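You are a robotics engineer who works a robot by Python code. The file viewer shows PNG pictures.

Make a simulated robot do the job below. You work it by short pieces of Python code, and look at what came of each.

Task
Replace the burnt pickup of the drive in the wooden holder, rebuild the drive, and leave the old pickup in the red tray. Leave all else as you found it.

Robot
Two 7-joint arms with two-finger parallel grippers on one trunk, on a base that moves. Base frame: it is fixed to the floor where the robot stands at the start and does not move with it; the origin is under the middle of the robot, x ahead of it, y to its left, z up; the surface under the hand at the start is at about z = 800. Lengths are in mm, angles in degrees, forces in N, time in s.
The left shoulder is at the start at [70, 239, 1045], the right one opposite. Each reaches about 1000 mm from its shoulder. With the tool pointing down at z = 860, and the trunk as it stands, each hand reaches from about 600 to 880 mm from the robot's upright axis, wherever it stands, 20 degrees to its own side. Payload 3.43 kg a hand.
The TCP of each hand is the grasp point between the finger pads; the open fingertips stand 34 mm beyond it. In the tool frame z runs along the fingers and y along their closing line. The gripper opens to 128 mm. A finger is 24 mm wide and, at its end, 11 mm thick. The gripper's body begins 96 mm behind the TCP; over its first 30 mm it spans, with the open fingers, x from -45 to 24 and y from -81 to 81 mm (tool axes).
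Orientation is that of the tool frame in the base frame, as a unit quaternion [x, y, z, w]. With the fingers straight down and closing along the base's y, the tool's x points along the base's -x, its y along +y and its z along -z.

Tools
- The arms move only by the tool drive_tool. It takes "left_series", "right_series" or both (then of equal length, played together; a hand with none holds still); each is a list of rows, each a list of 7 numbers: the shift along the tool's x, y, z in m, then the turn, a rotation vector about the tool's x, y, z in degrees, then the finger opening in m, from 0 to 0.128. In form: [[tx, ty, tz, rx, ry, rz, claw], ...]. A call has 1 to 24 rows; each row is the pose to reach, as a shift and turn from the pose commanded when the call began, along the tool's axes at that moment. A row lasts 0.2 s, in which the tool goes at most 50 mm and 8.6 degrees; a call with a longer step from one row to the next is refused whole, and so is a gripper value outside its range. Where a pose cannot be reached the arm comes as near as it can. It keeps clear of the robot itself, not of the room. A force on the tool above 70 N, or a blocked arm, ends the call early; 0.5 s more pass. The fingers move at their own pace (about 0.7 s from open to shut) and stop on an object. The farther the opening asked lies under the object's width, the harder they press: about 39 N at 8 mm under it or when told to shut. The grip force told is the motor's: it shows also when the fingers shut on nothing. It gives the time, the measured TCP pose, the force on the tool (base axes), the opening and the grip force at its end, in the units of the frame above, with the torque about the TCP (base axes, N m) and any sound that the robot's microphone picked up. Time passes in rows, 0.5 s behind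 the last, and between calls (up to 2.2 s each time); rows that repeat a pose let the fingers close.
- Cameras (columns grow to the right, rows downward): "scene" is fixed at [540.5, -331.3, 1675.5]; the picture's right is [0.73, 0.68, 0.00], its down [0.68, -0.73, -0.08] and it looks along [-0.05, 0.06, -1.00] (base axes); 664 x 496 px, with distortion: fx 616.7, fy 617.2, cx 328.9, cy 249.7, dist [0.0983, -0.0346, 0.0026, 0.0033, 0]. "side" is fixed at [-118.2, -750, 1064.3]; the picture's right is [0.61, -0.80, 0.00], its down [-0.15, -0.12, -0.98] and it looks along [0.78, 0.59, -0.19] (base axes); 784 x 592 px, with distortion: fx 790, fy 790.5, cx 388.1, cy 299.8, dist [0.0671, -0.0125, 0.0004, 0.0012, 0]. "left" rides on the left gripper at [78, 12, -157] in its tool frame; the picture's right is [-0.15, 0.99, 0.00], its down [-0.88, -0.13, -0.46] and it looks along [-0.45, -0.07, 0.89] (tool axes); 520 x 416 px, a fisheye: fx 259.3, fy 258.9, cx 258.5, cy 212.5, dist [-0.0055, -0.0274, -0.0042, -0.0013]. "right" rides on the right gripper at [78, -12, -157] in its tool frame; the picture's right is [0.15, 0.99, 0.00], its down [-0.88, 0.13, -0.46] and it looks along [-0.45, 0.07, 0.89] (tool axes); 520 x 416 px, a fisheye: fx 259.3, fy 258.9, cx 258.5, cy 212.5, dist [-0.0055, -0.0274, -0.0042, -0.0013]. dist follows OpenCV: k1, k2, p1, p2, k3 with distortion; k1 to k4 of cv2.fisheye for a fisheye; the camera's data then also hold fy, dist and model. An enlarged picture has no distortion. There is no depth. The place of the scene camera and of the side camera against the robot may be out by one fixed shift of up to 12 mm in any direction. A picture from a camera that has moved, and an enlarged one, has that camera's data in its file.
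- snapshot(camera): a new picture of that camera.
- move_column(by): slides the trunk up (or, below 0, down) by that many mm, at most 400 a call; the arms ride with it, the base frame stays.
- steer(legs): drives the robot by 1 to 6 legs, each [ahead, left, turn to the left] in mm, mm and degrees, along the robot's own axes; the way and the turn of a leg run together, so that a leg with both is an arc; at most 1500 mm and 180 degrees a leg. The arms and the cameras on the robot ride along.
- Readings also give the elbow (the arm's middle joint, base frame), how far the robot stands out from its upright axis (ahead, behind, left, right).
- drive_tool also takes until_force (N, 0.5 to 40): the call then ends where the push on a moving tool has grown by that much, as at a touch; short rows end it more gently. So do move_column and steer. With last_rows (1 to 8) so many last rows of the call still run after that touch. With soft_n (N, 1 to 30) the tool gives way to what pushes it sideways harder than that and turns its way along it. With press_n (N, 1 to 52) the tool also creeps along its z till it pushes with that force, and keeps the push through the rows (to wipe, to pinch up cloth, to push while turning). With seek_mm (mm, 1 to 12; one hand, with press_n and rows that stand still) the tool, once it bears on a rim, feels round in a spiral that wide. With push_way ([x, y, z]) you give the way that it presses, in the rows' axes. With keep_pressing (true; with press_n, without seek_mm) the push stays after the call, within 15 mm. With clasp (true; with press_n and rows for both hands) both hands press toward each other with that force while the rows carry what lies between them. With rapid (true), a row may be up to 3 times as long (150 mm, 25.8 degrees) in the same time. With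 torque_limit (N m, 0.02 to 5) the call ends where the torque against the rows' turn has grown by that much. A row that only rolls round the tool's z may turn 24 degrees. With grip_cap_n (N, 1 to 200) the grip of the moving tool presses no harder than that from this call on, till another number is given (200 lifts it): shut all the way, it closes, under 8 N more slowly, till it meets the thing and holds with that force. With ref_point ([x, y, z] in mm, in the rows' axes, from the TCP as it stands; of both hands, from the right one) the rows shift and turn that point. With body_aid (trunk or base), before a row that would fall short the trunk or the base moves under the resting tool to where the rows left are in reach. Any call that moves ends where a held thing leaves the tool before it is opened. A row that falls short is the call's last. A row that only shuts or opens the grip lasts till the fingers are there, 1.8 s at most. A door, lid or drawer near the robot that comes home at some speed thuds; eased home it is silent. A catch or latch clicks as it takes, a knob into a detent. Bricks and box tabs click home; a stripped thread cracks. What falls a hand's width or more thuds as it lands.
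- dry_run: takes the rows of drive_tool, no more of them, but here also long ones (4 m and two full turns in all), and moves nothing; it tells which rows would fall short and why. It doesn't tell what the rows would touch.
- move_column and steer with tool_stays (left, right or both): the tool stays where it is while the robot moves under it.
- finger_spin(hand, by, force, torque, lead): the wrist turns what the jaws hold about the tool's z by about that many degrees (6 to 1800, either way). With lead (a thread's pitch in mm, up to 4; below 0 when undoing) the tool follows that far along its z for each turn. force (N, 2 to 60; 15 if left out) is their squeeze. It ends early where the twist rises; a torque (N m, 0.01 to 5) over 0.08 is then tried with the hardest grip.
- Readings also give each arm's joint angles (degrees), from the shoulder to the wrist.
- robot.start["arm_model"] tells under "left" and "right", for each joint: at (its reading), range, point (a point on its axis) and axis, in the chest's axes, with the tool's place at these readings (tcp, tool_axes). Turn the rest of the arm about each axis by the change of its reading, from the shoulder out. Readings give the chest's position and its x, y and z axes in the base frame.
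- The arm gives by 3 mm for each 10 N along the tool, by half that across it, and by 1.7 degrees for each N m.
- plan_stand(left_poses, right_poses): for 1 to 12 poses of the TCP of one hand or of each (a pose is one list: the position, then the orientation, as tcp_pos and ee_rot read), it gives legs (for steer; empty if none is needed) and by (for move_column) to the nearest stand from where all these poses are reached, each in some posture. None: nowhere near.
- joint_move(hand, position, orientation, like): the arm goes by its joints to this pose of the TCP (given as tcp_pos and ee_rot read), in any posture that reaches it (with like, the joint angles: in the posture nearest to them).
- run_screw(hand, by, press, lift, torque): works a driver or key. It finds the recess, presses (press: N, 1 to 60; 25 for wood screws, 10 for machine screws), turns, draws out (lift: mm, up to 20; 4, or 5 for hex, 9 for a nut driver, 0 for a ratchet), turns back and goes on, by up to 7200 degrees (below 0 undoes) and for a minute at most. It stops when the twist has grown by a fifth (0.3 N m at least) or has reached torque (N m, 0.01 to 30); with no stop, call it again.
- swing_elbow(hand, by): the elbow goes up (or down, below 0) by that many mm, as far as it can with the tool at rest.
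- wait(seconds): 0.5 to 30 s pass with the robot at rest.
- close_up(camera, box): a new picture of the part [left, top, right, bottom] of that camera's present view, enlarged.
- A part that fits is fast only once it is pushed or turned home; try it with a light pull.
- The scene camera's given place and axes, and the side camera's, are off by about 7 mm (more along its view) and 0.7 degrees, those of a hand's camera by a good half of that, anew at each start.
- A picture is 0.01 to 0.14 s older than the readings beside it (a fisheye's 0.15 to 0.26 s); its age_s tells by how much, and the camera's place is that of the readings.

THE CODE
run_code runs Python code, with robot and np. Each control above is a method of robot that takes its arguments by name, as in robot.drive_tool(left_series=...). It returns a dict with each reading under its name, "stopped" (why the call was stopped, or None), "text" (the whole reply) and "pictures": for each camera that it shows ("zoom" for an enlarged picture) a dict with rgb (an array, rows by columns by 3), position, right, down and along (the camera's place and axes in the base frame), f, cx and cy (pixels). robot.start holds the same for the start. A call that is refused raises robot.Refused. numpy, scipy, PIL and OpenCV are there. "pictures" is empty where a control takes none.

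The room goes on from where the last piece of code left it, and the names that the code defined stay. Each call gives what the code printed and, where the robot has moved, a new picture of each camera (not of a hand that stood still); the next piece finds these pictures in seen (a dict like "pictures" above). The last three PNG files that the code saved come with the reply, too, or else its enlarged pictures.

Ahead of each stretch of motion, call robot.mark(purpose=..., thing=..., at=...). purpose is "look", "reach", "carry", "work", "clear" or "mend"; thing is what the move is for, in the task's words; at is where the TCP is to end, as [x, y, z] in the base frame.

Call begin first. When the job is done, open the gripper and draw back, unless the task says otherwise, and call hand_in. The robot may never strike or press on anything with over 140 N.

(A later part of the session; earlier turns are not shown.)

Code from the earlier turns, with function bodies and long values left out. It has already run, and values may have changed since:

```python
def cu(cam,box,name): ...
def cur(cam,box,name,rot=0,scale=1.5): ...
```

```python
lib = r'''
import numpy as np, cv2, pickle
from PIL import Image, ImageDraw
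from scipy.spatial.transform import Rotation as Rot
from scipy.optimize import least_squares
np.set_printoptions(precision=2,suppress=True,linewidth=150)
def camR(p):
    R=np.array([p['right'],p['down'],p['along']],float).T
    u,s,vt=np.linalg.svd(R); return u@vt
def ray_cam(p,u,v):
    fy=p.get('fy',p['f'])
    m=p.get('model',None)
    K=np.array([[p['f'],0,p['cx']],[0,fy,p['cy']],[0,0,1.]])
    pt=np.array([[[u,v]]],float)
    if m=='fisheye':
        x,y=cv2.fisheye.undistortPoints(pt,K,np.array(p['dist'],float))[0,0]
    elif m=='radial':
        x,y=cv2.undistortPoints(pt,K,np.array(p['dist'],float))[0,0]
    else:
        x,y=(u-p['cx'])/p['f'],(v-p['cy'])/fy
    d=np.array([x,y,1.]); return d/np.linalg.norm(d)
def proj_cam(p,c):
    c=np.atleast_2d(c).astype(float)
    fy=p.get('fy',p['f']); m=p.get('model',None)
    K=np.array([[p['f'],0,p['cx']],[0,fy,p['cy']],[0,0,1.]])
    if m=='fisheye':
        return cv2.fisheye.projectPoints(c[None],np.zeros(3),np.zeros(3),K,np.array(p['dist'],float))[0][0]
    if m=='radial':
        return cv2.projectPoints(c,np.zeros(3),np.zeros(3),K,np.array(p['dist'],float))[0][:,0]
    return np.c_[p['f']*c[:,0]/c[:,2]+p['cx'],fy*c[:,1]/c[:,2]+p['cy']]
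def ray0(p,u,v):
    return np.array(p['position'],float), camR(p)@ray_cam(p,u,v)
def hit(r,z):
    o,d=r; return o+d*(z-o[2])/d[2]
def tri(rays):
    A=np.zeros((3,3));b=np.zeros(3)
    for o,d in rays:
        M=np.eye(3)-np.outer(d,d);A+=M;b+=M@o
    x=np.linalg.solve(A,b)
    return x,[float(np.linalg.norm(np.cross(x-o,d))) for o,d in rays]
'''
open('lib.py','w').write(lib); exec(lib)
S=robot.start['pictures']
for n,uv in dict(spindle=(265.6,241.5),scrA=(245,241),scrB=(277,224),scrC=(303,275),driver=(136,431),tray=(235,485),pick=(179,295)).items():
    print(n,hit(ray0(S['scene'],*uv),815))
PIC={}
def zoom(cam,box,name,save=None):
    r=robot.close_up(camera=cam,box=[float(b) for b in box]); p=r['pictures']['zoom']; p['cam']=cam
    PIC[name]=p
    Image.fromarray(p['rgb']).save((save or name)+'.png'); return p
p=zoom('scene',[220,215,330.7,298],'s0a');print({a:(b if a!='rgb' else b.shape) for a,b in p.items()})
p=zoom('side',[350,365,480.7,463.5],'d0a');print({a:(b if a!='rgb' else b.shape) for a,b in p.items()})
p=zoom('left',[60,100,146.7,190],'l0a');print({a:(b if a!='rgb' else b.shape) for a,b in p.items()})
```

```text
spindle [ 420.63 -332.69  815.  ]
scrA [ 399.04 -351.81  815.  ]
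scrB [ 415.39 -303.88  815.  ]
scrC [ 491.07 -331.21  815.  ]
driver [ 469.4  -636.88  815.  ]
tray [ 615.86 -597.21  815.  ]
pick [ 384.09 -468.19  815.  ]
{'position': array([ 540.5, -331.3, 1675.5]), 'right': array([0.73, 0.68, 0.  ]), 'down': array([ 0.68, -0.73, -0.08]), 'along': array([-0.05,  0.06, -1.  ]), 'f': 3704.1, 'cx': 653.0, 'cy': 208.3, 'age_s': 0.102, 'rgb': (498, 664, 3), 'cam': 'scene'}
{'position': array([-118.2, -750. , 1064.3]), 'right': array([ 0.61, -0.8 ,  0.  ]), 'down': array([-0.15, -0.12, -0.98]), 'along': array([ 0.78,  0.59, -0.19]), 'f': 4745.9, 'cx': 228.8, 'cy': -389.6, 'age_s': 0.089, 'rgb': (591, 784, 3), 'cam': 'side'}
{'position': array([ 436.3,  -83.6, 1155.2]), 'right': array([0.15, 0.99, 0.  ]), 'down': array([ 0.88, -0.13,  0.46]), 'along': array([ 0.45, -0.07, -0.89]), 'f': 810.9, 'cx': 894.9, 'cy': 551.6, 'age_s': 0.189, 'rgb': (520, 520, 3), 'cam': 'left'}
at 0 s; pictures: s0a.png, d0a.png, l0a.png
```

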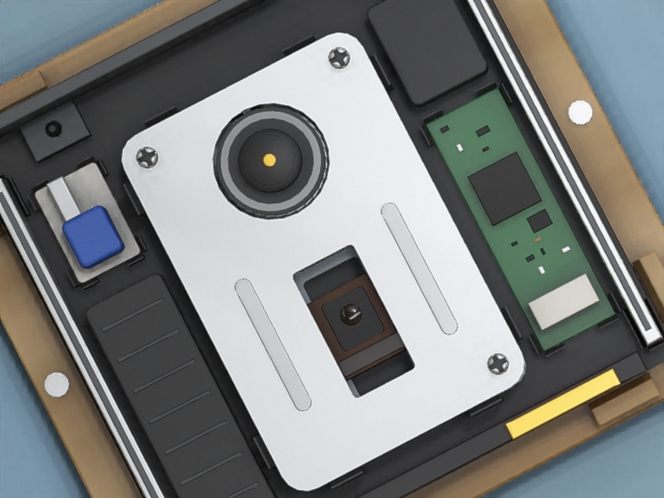

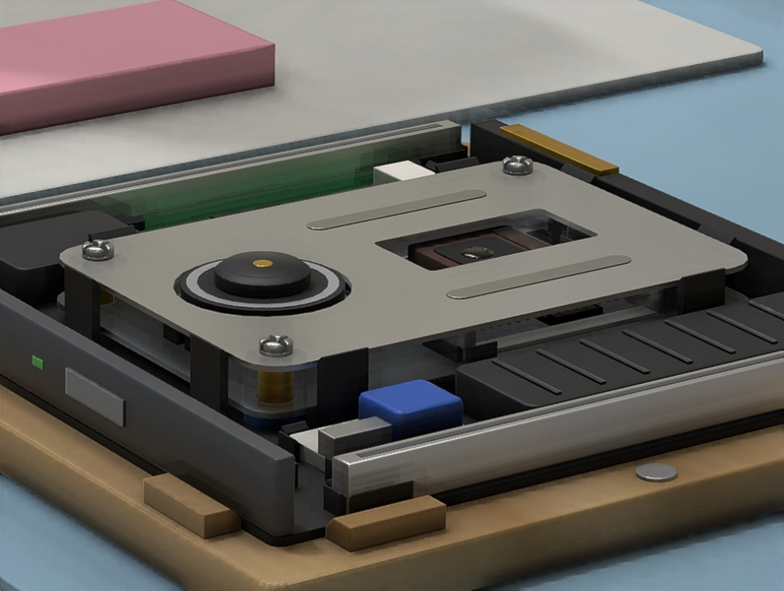

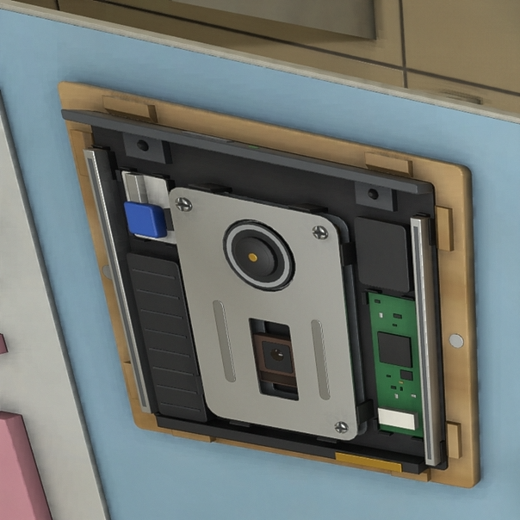

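```python
lib2 = r'''
CORR={c:np.zeros(6) for c in ['scene','side','left','right']}
def cpose(p,corr=None):
    c=(corr or CORR)[p['cam']]
    R=camR(p); o=np.array(p['position'],float)
    return o+R@c[:3], R@Rot.from_rotvec(np.radians(c[3:6])).as_matrix()
def ray(p,u,v,corr=None):
    if isinstance(p,str): p=PIC[p]
    o,R=cpose(p,corr); return o,R@ray_cam(p,u,v)
def proj(p,X,corr=None):
    if isinstance(p,str): p=PIC[p]
    o,R=cpose(p,corr); X=np.array(X,float)
    r=proj_cam(p,(np.atleast_2d(X)-o)@R)
    return r[0] if X.ndim==1 else r
FULL={}
def full(cam):
    p=robot.snapshot(camera=cam)['pictures'][cam]; p['cam']=cam; FULL[cam]=p; return p
def zoom(cam,box,name,save=None):
    r=robot.close_up(camera=cam,box=[float(b) for b in box]); p=r['pictures']['zoom']; p['cam']=cam
    PIC[name]=p
    if save: Image.fromarray(p['rgb']).save(save+'.png')
    return p
def look(cam,X,name,mag=6,fresh=True,save=None):
    f=full(cam) if fresh or cam not in FULL else FULL[cam]
    H,W=f['rgb'].shape[:2]
    u,v=proj(f,X); w,h=W/mag,H/mag
    l=min(max(u-w/2,0),W-w); t=min(max(v-h/2,0),H-h)
    return zoom(cam,[l,t,l+w,t+h],name,save)
def crop(p,uv,half,scale,marks=(),step=None,label='',gamma=1.0):
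    if isinstance(p,str): label=label or p; p=PIC[p]
    hw,hh=(half,half) if np.isscalar(half) else half
    x0=int(round(uv[0]-hw)); y0=int(round(uv[1]-hh))
    a=p['rgb']
    if gamma!=1: a=(255*(a/255.)**gamma).astype(np.uint8)
    im=Image.fromarray(a).crop((x0,y0,x0+2*hw,y0+2*hh)).resize((int(2*hw*scale),int(2*hh*scale)),Image.BICUBIC)
    d=ImageDraw.Draw(im)
    step=step or (10 if hw<=50 else 20 if hw<=130 else 50)
    for x in range((x0//step+1)*step,x0+2*hw,step):
        X=(x-x0+.5)*scale; d.line([X,0,X,6],fill=(255,255,0)); d.text((X-8,7),str(x),fill=(255,255,0))
        for y in range((y0//step+1)*step,y0+2*hh,step):
            Y=(y-y0+.5)*scale; d.point([(X,Y),(X+1,Y),(X,Y+1),(X+1,Y+1)],fill=(0,255,255))
    for y in range((y0//step+1)*step,y0+2*hh,step):
        Y=(y-y0+.5)*scale; d.line([0,Y,6,Y],fill=(255,255,0)); d.text((8,Y-5),str(y),fill=(255,255,0))
    for m in marks:
        m=np.array(m,float)
        if m.ndim==1:
            X=(m[0]-x0+.5)*scale;Y=(m[1]-y0+.5)*scale
            d.line([X-5,Y,X+5,Y],fill=(255,0,0)); d.line([X,Y-5,X,Y+5],fill=(255,0,0))
        else:
            d.line([((a-x0+.5)*scale,(b-y0+.5)*scale) for a,b in m],fill=(0,255,0))
    d.text((4,im.height-12),label,fill=(255,80,255))
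    return im
def sheet(ims,name,cols=3):
    w=max(i.width for i in ims);h=max(i.height for i in ims)
    cols=min(cols,len(ims)); rows=(len(ims)+cols-1)//cols
    S=Image.new('RGB',(cols*(w+4),rows*(h+4)))
    for k,i in enumerate(ims): S.paste(i,((k%cols)*(w+4),(k//cols)*(h+4)))
    S.save(name+'.png')
def blob(p,uv,tol=40,r=40,col=None):
    if isinstance(p,str): p=PIC[p]
    a=cv2.GaussianBlur(p['rgb'],(3,3),0.6).astype(float); u,v=int(round(uv[0])),int(round(uv[1]))
    c=a[v-1:v+2,u-1:u+2].reshape(-1,3).mean(0) if col is None else np.array(col)
    m=(np.linalg.norm(a-c,axis=2)<tol).astype(np.uint8)
    yy,xx=np.mgrid[:m.shape[0],:m.shape[1]]; m[(xx-u)**2+(yy-v)**2>r*r]=0
    n,l=cv2.connectedComponents(m); k=l[v,u]
    mm=(l==k).astype(np.uint8)
    cs,_=cv2.findContours(mm,cv2.RETR_EXTERNAL,cv2.CHAIN_APPROX_NONE)
    mm=np.zeros_like(mm); cv2.fillConvexPoly(mm,cv2.convexHull(max(cs,key=len)),1)
    return np.array([xx[mm>0].mean(),yy[mm>0].mean()]),int(mm.sum())
'''
open('lib2.py','w').write(lib2); exec(lib2)
for n in ['s0a','d0a','l0a']: pass
obs={'spin':{'s0a':(269,160),'d0a':(262,263),'l0a':(253,257.5)},
 'sA':{'s0a':(147,158),'d0a':(276,341),'l0a':(184,204)},
 'sB':{'s0a':(339,57),'d0a':(97,246),'l0a':(320,233)},
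 'sC':{'s0a':(498,364),'d0a':(517,161),'l0a':(341,428)},
 'pinR':{'s0a':(56.5,384),'d0a':(656,470)}}
for k,o in obs.items():
    print(k,tri([ray(n,*uv) for n,uv in o.items()]))
for c in CORR: full(c)
look('right',[430,-335,820],'r0a',mag=6,save='a')
look('right',[380,-520,810],'r0b',mag=3,save='b')
look('left',[400,-540,810],'l0b',mag=5,save='c')
```

```text
spin (array([ 432.01, -334.23,  827.2 ]), [10.091086830953538, 2.1215322676770048, 9.093800197377593])
sA (array([ 410.61, -352.92,  824.52]), [9.953064471011464, 1.9534273439732606, 8.904659010564025])
sB (array([ 427.32, -305.87,  825.39]), [10.230755485716715, 2.067397855520786, 9.246371485702435])
sC (array([ 502.05, -332.73,  825.64]), [9.692241502959662, 3.127755897678591, 8.5416269633441])
pinR (array([ 422.04, -408.72,  813.99]), [4.263174392409112, 4.2631743924092484])
at 0 s; pictures: a.png, b.png, c.png
```

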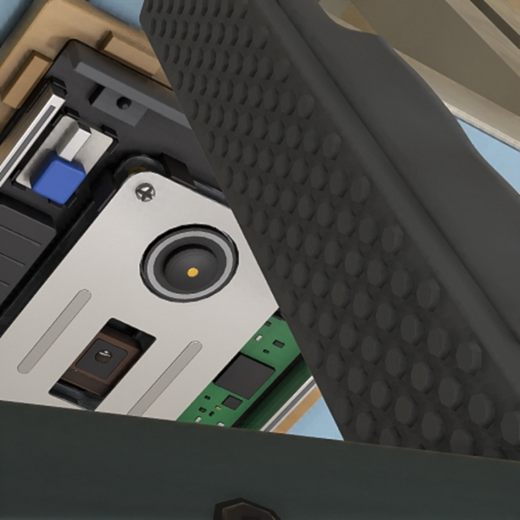

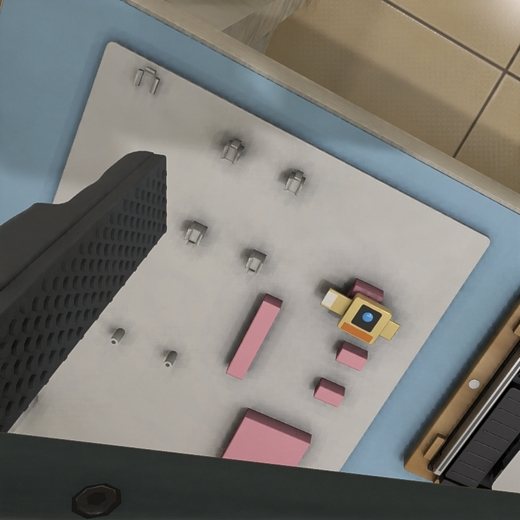

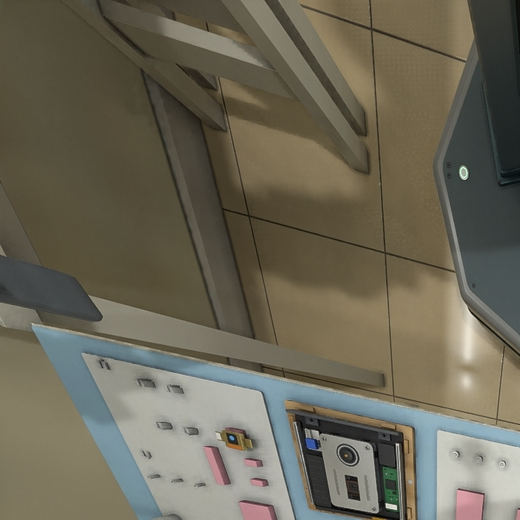

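```python
zoom('scene',[130,270,240.7,353],'s0b'); zoom('scene',[100,335,210.7,418],'s0c'); zoom('scene',[170,335,280.7,418],'s0d'); zoom('scene',[60,270,170.7,353],'s0e')
zoom('scene',[310,150,420.7,233],'s0f');zoom('scene',[345,180,455.7,263],'s0g')
sheet([crop(n,(332,249),(332,249),1) for n in ['s0b','s0e','s0c','s0d']],'a',2)
zoom('side',[475,440,605.7,538.5],'d0b');zoom('side',[560,410,690.7,508.5],'d0c');zoom('side',[620,455,750.7,553.5],'d0d');zoom('side',[485,480,615.7,578.5],'d0e')
sheet([crop(n,(392,295),(392,295),1) for n in ['d0b','d0c','d0d','d0e']],'b',2)
zoom('side',[265,335,395.7,433.5],'d0f')
zoom('left',[160,110,246.7,196.7],'l0c')
sheet([crop('s0f',(332,249),(332,249),1),crop('d0f',(392,295),(392,295),1),crop('l0c',(260,260),260,1),crop('r0b',(260,260),260,1)],'c',2)
```

```text
at 0 s; pictures: a.png, b.png, c.png
```

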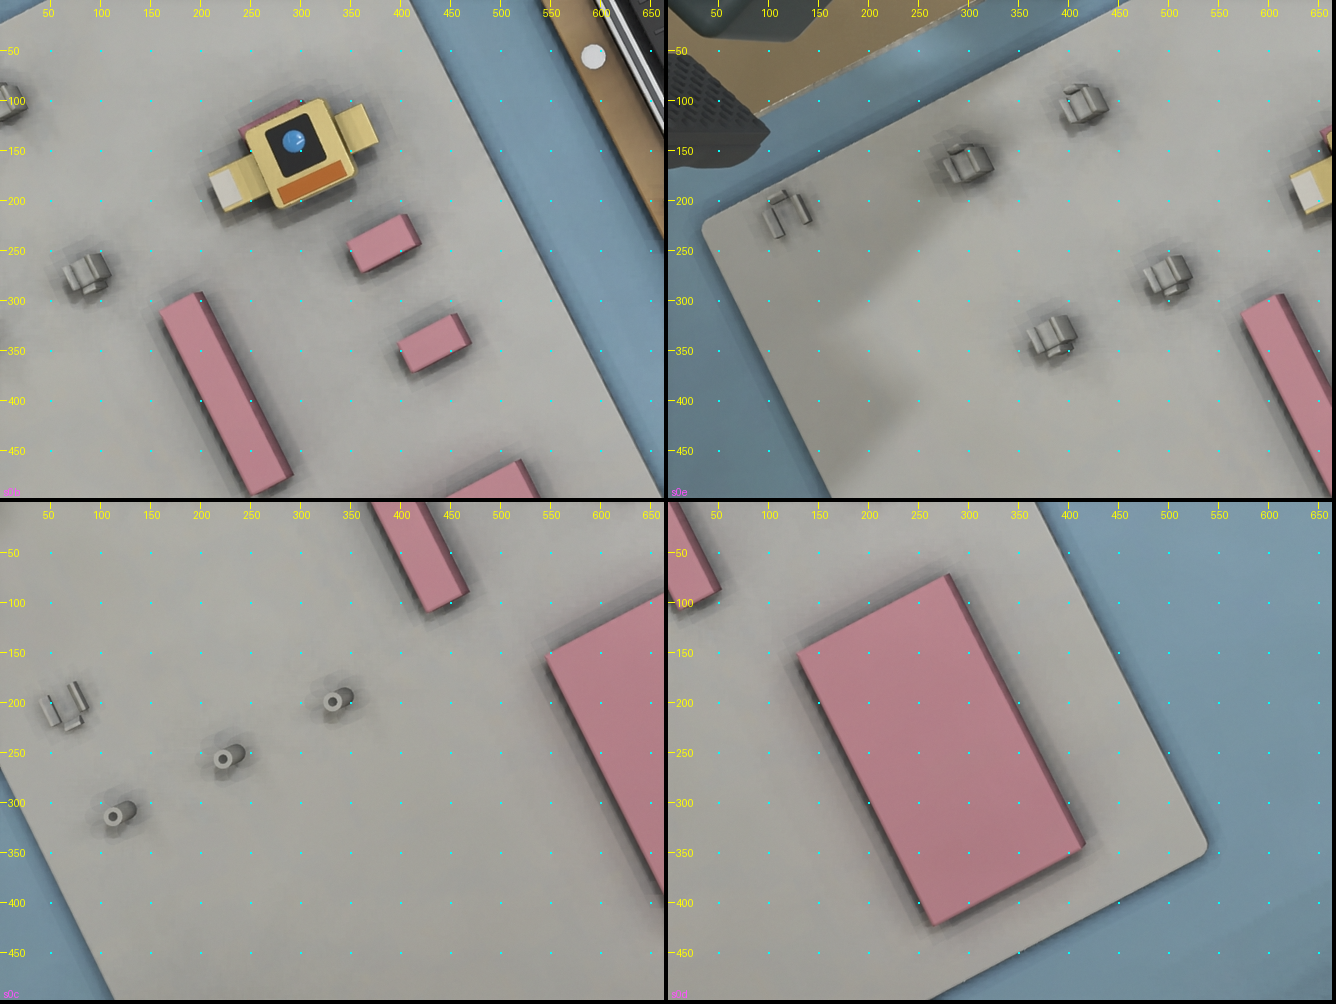

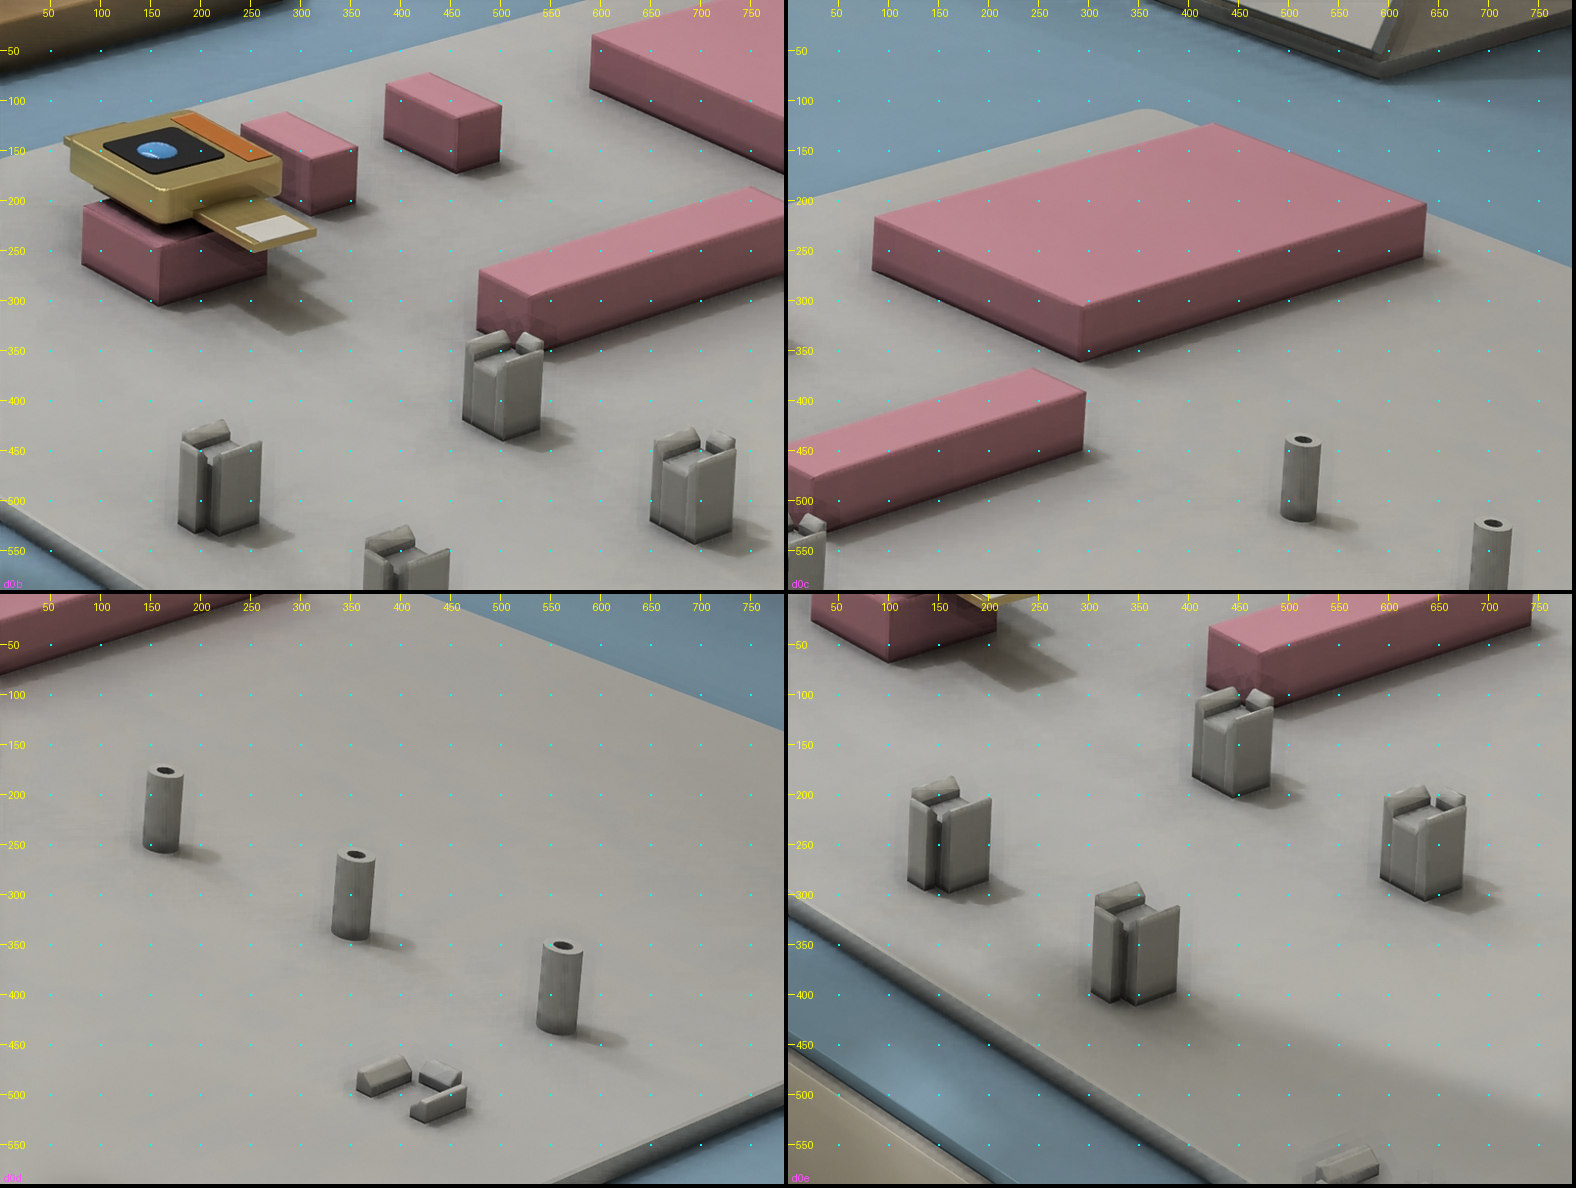

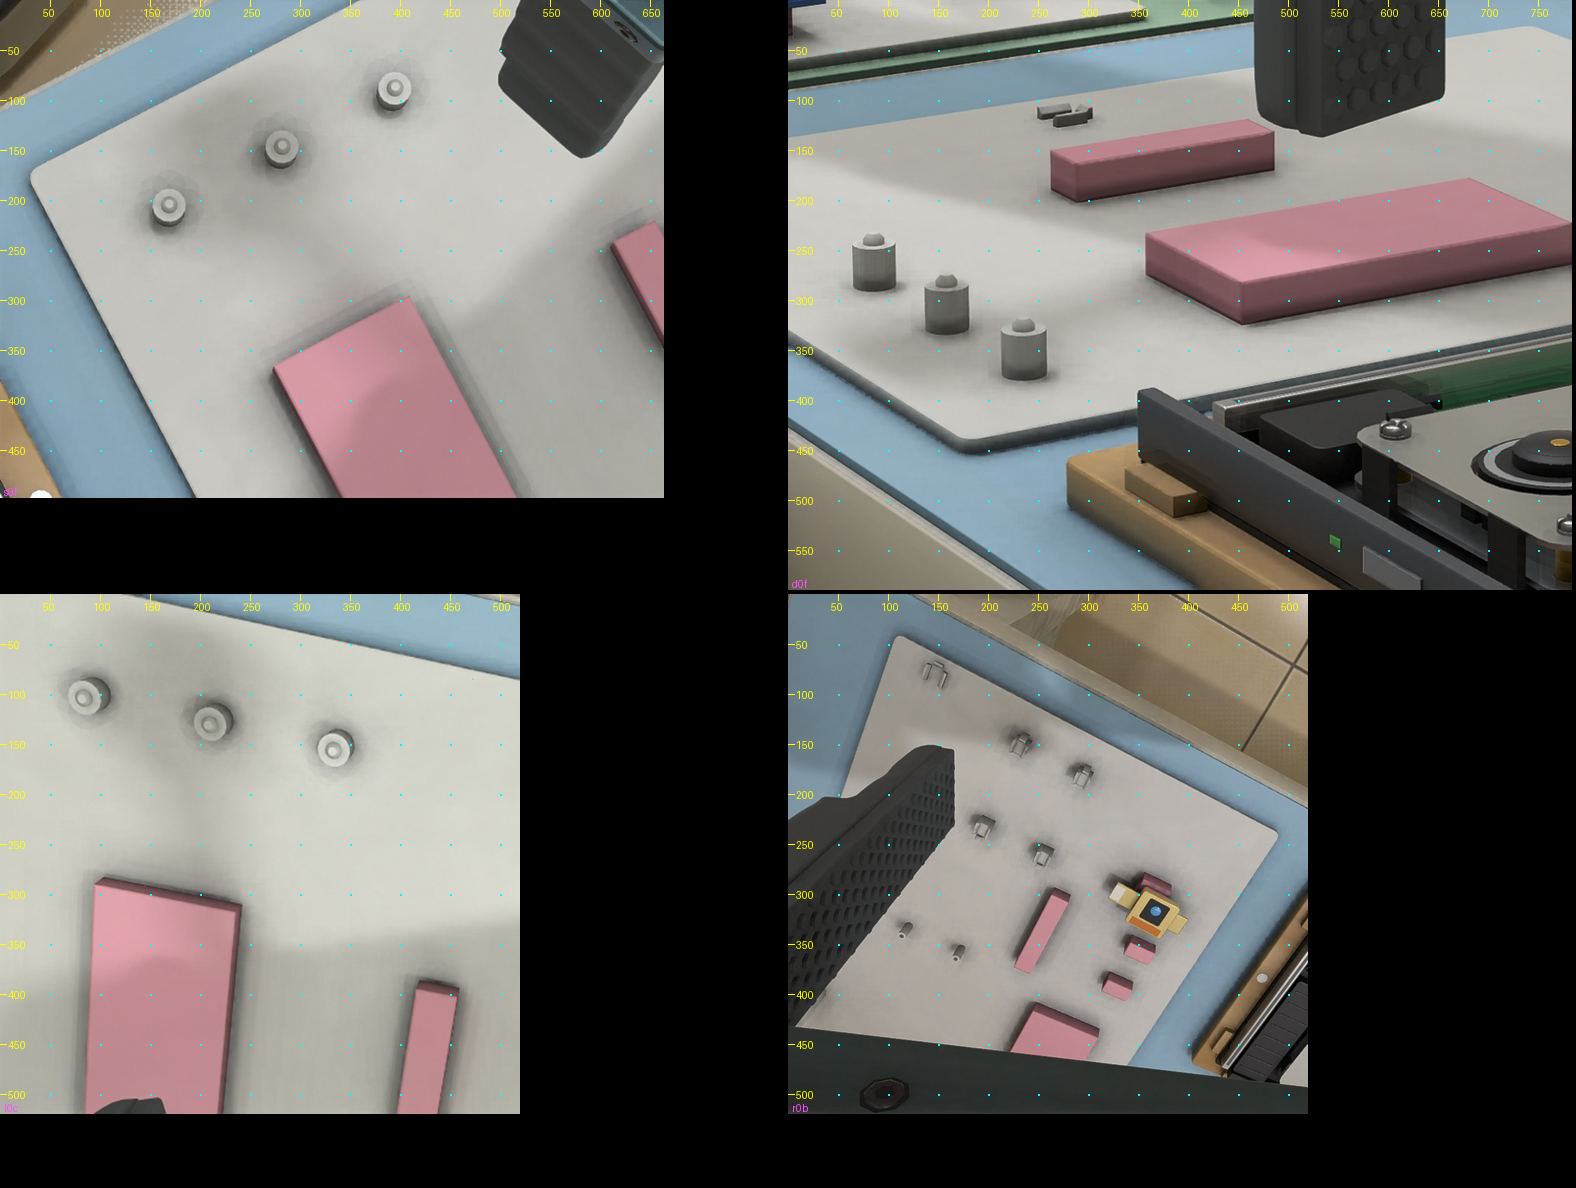

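```python
OBS={}
def add(k,n,uv): OBS.setdefault(k,{})[n]=np.array(uv,float)
def addb(k,n,uv,tol=40,r=30):
    c,a=blob(n,uv,tol,r); add(k,n,c); print(k,n,c,a)
addb('spin','s0a',(269,160),70);addb('spin','d0a',(262,263),50);addb('spin','l0a',(253,257),60);addb('spin','r0a',(193,272),60)
addb('pinR','s0a',(56,384),40);addb('pinR','d0a',(656,470),25);addb('pinR','r0b',(474,384),35)
addb('pinL','s0a',(580,112),50);addb('pinL','l0a',(457,340),35)
addb('p1','s0c',(332,199),30,8);addb('p2','s0c',(222,256),30,8);addb('p3','s0c',(113,314),30,8)
addb('p1','d0d',(165,176),45,14);addb('p2','d0d',(356,260),45,14);addb('p3','d0d',(562,351),45,14)
look('right',[430,-560,812],'r0c',mag=6); look('right',[390,-465,812],'r0d',mag=6)
add('peg1','s0f',(169,204));add('peg2','s0f',(282,145));add('peg3','s0f',(395,86.5))
add('peg1','d0f',(236,319));add('peg2','d0f',(158.5,276));add('peg3','d0f',(85.5,235))
add('peg1','l0c',(83,104));add('peg2','l0c',(209,130.5));add('peg3','l0c',(333,156.5))
sheet([crop('r0c',(260,260),260,1.5,step=20),crop('r0d',(260,260),260,1.5,step=20)],'a',2)
sheet([crop(n,OBS[k][n],25,6,marks=[OBS[k][n]]) for k in ['peg1','peg2','peg3'] for n in OBS[k]]+[crop(n,OBS[k][n],25,6,marks=[OBS[k][n]]) for k in ['p1','p2','p3'] for n in OBS[k]],'b',5)
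```

```text
spin s0a [269.15 159.62] 109
spin d0a [262.15 262.92] 113
spin l0a [252.4  256.71] 52
spin r0a [192.4  271.65] 63
pinR s0a [ 56.26 384.09] 435
pinR d0a [656.41 470.9 ] 492
pinR r0b [473.54 383.55] 67
pinL s0a [580.12 111.88] 426
pinL l0a [456.04 340.69] 134
p1 s0c [332.53 199.43] 51
p2 s0c [222.5 256.5] 52
p3 s0c [112.75 314.  ] 48
p1 d0d [165.21 176.25] 73
p2 d0d [356.13 260.32] 79
p3 d0d [562.63 351.01] 98
at 0 s; pictures: a.png, b.png
```

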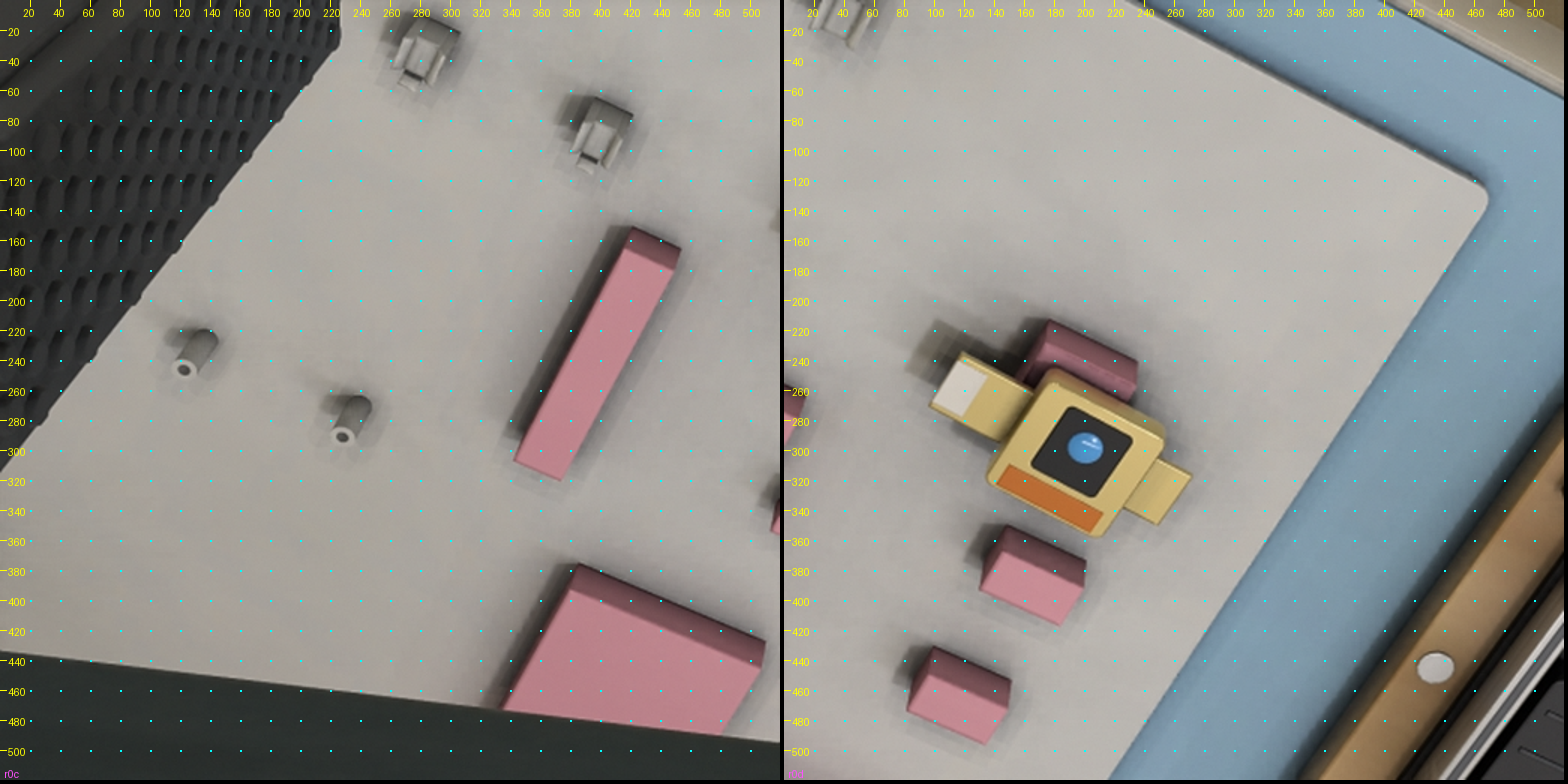

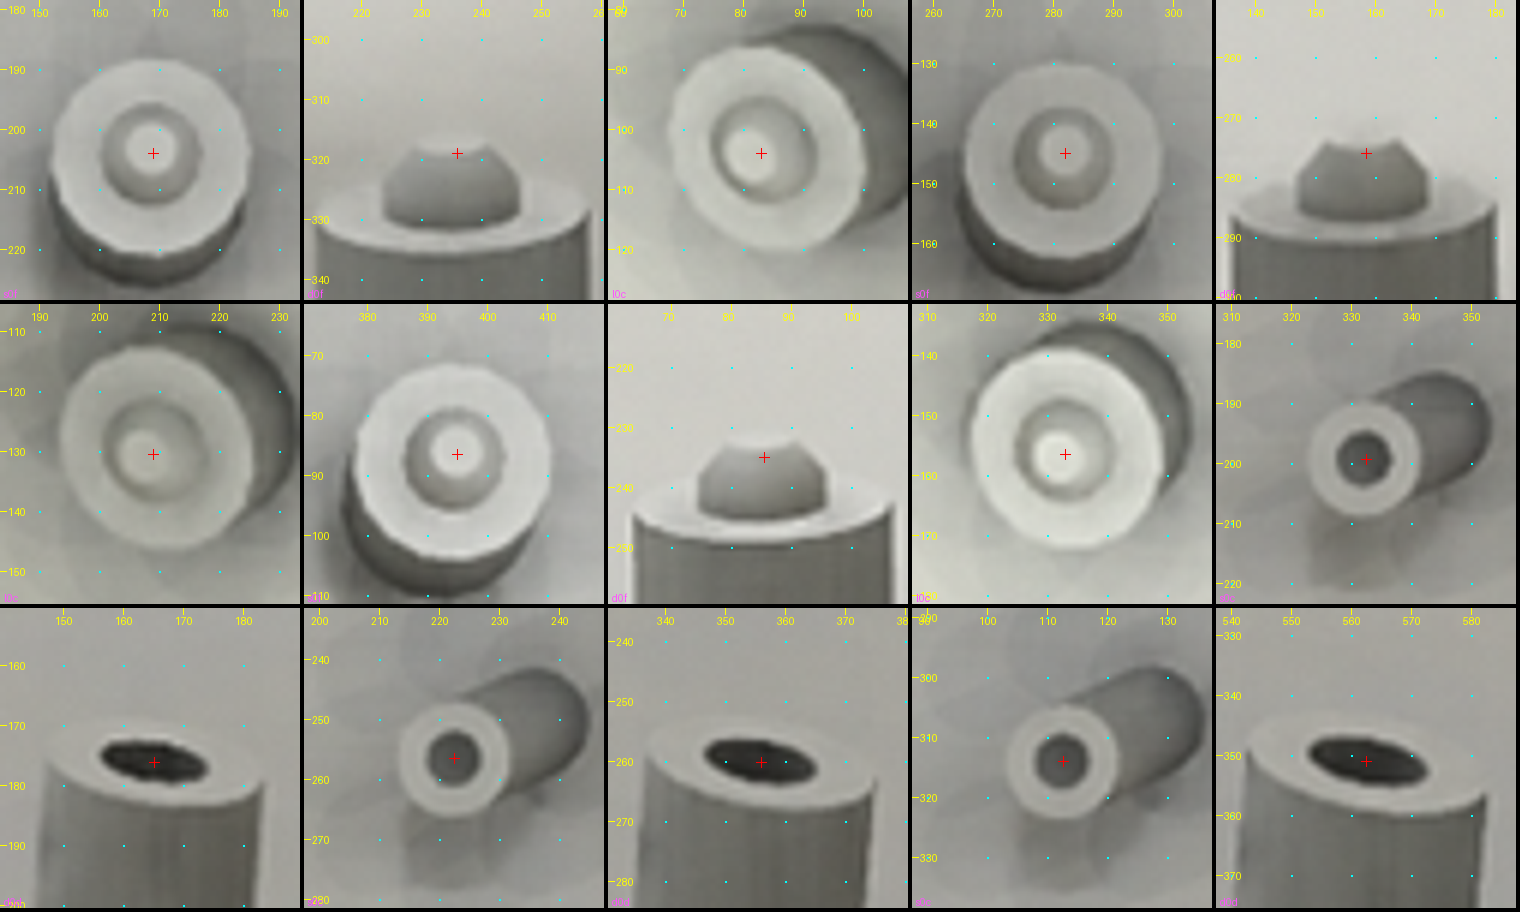

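```python
add('peg1','s0f',(168.6,203.3));add('peg2','s0f',(281.8,144.4));add('peg3','s0f',(394.8,85.9))
add('peg1','d0f',(235.2,317.7));add('peg2','d0f',(157.7,274.2));add('peg3','d0f',(85,232.6))
add('peg1','l0c',(81.3,104.6));add('peg2','l0c',(207.3,131.2));add('peg3','l0c',(331.8,157.2))
addb('p1','r0c',(228,291),30,6);addb('p2','r0c',(122,246),30,6);addb('pinR','r0d',(433,445),35)
del OBS['pinR']['r0b']
# foam corners (top)
add('cv1','s0d',(129,150));add('cv1','d0c',(295,305));add('cv1','r0c',(379,392))
add('cv2','s0d',(276,74));add('cv2','d0c',(87,217));add('cv2','r0c',(506.5,445))
add('cv3','s0d',(412,345));add('cv3','d0c',(425,122.5))
add('cv4','s0d',(265,421.5));add('cv4','d0c',(638,202.5))
add('lf1','s0f',(273.5,368));add('lf1','d0f',(454,281));add('lf1','l0c',(94,291))
add('lf2','s0f',(408.5,296));add('lf2','d0f',(358,233));add('lf2','l0c',(236.5,316.5))
lib3=r'''
SIG={'scene':(9,9,12,.7,.7,.7),'side':(9,9,12,.7,.7,.7),'left':(2.5,2.5,4,.4,.4,.4),'right':(2.5,2.5,4,.4,.4,.4)}
PT={}
def bundle(level=(),extra=None,verbose=True,shot_sig=(0.15,0.04),pxs=0.6):
    keys=[k for k in OBS if len(OBS[k])>=2]
    cams=list(CORR)
    shots=sorted({(PIC[n]['cam'],tuple(PIC[n]['position'])) for k in keys for n in OBS[k] if PIC[n]['cam'] in('left','right')})
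    X0=np.array([tri([ray(n,*uv) for n,uv in OBS[k].items()])[0] for k in keys])
    rows=[]
    for i,k in enumerate(keys):
        for n,uv in OBS[k].items():
            p=PIC[n]; key=(p['cam'],tuple(p['position']))
            d=ray_cam(p,*uv); e1=np.cross([0,1,0],d);e1/=np.linalg.norm(e1);e2=np.cross(d,e1)
            rows.append((i,cams.index(p['cam']),shots.index(key) if key in shots else -1,np.array(p['position'],float),camR(p),np.array([e1,e2]),p['f']/d[2],k,n))
    I=np.array([r[0] for r in rows]);C=np.array([r[1] for r in rows]);Sx=np.array([r[2] for r in rows])
    O=np.array([r[3] for r in rows]);R=np.array([r[4] for r in rows]);E=np.array([r[5] for r in rows]);F=np.array([r[6] for r in rows])
    ns=len(shots); sg=np.array([SIG[c] for c in cams],float); ss=np.array([shot_sig[0]]*3+[shot_sig[1]]*3)
    def unpack(x): return x[:24].reshape(4,6),x[24:24+6*ns].reshape(ns,6),x[24+6*ns:].reshape(-1,3)
    def res(x):
        c,s,X=unpack(x); s1=np.vstack([s,np.zeros(6)]); cc=c[C]+s1[Sx]
        v=np.einsum('nji,nj->ni',R,X[I]-O)-cc[:,:3]
        v=Rot.from_rotvec(np.radians(cc[:,3:])).inv().apply(v); v/=np.linalg.norm(v,axis=1)[:,None]
        r=np.einsum('nij,nj->ni',E,v)*F[:,None]
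        out=[r.ravel()/pxs,(c/sg).ravel(),(s/ss).ravel()]
        for g in level:
            z=X[[keys.index(k) for k in g],2]; out.append((z-z.mean())/0.1)
        if extra: out.append(extra(dict(zip(cams,c)),dict(zip(keys,X))))
        return np.concatenate(out)
    x0=np.r_[np.array([CORR[c] for c in cams]).ravel(),np.zeros(6*ns),X0.ravel()]
    sol=least_squares(res,x0,loss='soft_l1',f_scale=2.5,x_scale='jac')
    c,s,X=unpack(sol.x)
    for i,cn in enumerate(cams): CORR[cn]=c[i].copy()
    for k,x in zip(keys,X): PT[k]=x
    cov=np.linalg.pinv(sol.jac.T@sol.jac); sd=np.sqrt(np.diag(cov)); cs,_,Xs=unpack(sd)
    r=res(sol.x)[:2*len(rows)].reshape(-1,2)*pxs
    if verbose:
        for i,cn in enumerate(cams): print(cn,c[i],'+-',cs[i])
        for sh,v in zip(shots,s): print(sh[0],np.array(sh[1]),v)
        for i,k in enumerate(keys): print(k,X[i],'+-',Xs[i],' '.join('%s:%.1f'%(rows[j][8],np.linalg.norm(r[j])) for j in range(len(rows)) if rows[j][0]==i))
    print('rms px',np.sqrt((r**2).mean()))
'''
open('lib3.py','w').write(lib3); exec(lib3)
LEV=[('p1','p2','p3'),('peg1','peg2','peg3'),('cv1','cv2','cv3','cv4','lf1','lf2'),('pinR','pinL')]
bundle(LEV)
```

```text
p1 r0c [228. 291.] 27
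p2 r0c [122.17 246.31] 35
pinR r0d [433.88 444.71] 336
scene [ 2.99 -0.29 -6.72 -1.39  0.53  0.56] +- [3.85 5.39 4.96 0.35 0.22 0.24]
side [ 5.87  4.2   1.2  -0.13  0.25 -0.12] +- [3.59 3.19 5.36 0.1  0.24 0.08]
left [-0.71  0.16 -0.59 -0.29 -0.04  0.09] +- [2.36 2.15 2.8  0.31 0.29 0.23]
right [ 0.96 -0.31  0.29 -0.19  0.19 -0.27] +- [2.24 2.16 2.76 0.25 0.28 0.21]
left [ 436.3  -83.6 1155.2] [-0.  0. -0. -0. -0.  0.]
right [ 231.1 -482.6 1103.5] [ 0. -0.  0. -0.  0. -0.]
spin [ 441.97 -340.74  818.99] +- [2.48 2.2  3.77] s0a:0.1 d0a:0.1 l0a:0.3 r0a:0.1
pinR [ 439.14 -413.91  803.84] +- [2.51 2.38 3.86] s0a:0.3 d0a:0.1 r0d:0.4
pinL [ 487.09 -282.77  803.86] +- [2.66 2.18 3.87] s0a:0.1 l0a:0.2
p1 [ 448.34 -571.63  808.22] +- [2.71 3.16 3.83] s0c:0.3 d0d:0.2 r0c:0.3
p2 [ 438.57 -598.3   808.24] +- [2.72 3.33 3.83] s0c:0.2 d0d:0.1 r0c:0.4
p3 [ 428.85 -624.9   808.26] +- [2.75 3.49 3.83] s0c:0.1 d0d:0.1
peg1 [ 461.86 -210.05  808.37] +- [2.59 2.21 3.83] s0f:0.0 d0f:0.1 l0c:0.1
peg2 [ 472.26 -181.52  808.34] +- [2.65 2.28 3.83] s0f:0.3 d0f:0.2 l0c:0.4
peg3 [ 482.72 -152.95  808.34] +- [2.71 2.39 3.84] s0f:0.4 d0f:0.2 l0c:0.2
cv1 [ 477.21 -531.39  806.19] +- [2.76 2.95 3.85] s0d:0.6 d0c:0.6 r0c:0.8
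cv2 [ 490.4  -495.43  806.03] +- [2.77 2.77 3.86] s0d:0.4 d0c:0.4 r0c:0.4
cv3 [ 556.37 -519.83  806.07] +- [3.1  2.96 3.86] s0d:0.5 d0c:0.4
cv4 [ 543.21 -555.83  806.13] +- [3.08 3.14 3.86] s0d:0.5 d0c:0.3
lf1 [ 506.47 -221.89  806.19] +- [2.76 2.24 3.86] s0f:0.9 d0f:1.1 l0c:0.4
lf2 [ 518.74 -187.62  806.05] +- [2.84 2.32 3.86] s0f:0.1 d0f:0.9 l0c:1.4
rms px 0.3244497081629567
at 0 s; pictures: none, as the robot has not moved
```

```python
st=robot.start
def pose_of(r,h='right'):
    return np.array(r[h+'_tcp_pos'],float), Rot.from_quat(r[h+'_ee_rot']).as_matrix()
P,R=pose_of(st)
print(st['right_ee_rot'],st['right_tcp_pos'])
def boxpts(P,R,w,s,z0=34,z1=10,t=11):
    y0=s*w/2;y1=s*(w/2+t)
    q=[(-12,y0,z1),(-12,y0,z0),(12,y0,z0),(12,y0,z1),(12,y0,z0),(12,y1,z0),(-12,y1,z0),(-12,y0,z0)]
    return P+np.array(q)@R.T
ims=[]
for s in (1,-1):
    c=P+R@np.array([0,s*68,24])
    look('side',c,f'f_d{s}'); look('right',c,f'f_r{s}')
    ims.append(crop(f'f_d{s}',(392,295),(260,260),1.3,marks=[proj(f'f_d{s}',boxpts(P,R,128,s))],gamma=0.6))
    ims.append(crop(f'f_r{s}',(260,260),(260,260),1.3,marks=[proj(f'f_r{s}',boxpts(P,R,128,s))],gamma=0.6))
sheet(ims,'a',2)
Pl,Rl=pose_of(st,'left')
ims=[]
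for s in (1,-1):
    c=Pl+Rl@np.array([0,s*68,24])
    look('side',c,f'g_d{s}'); look('left',c,f'g_l{s}')
    ims.append(crop(f'g_d{s}',(392,295),(260,260),1.3,marks=[proj(f'g_d{s}',boxpts(Pl,Rl,128,s))],gamma=0.6))
    ims.append(crop(f'g_l{s}',(260,260),(260,260),1.3,marks=[proj(f'g_l{s}',boxpts(Pl,Rl,128,s))],gamma=0.6))
sheet(ims,'b',2)
```

```text
[-0.001, 1.0, 0.001, -0.002] [308.4, -470.9, 947.3]
at 0 s; pictures: a.png, b.png
```

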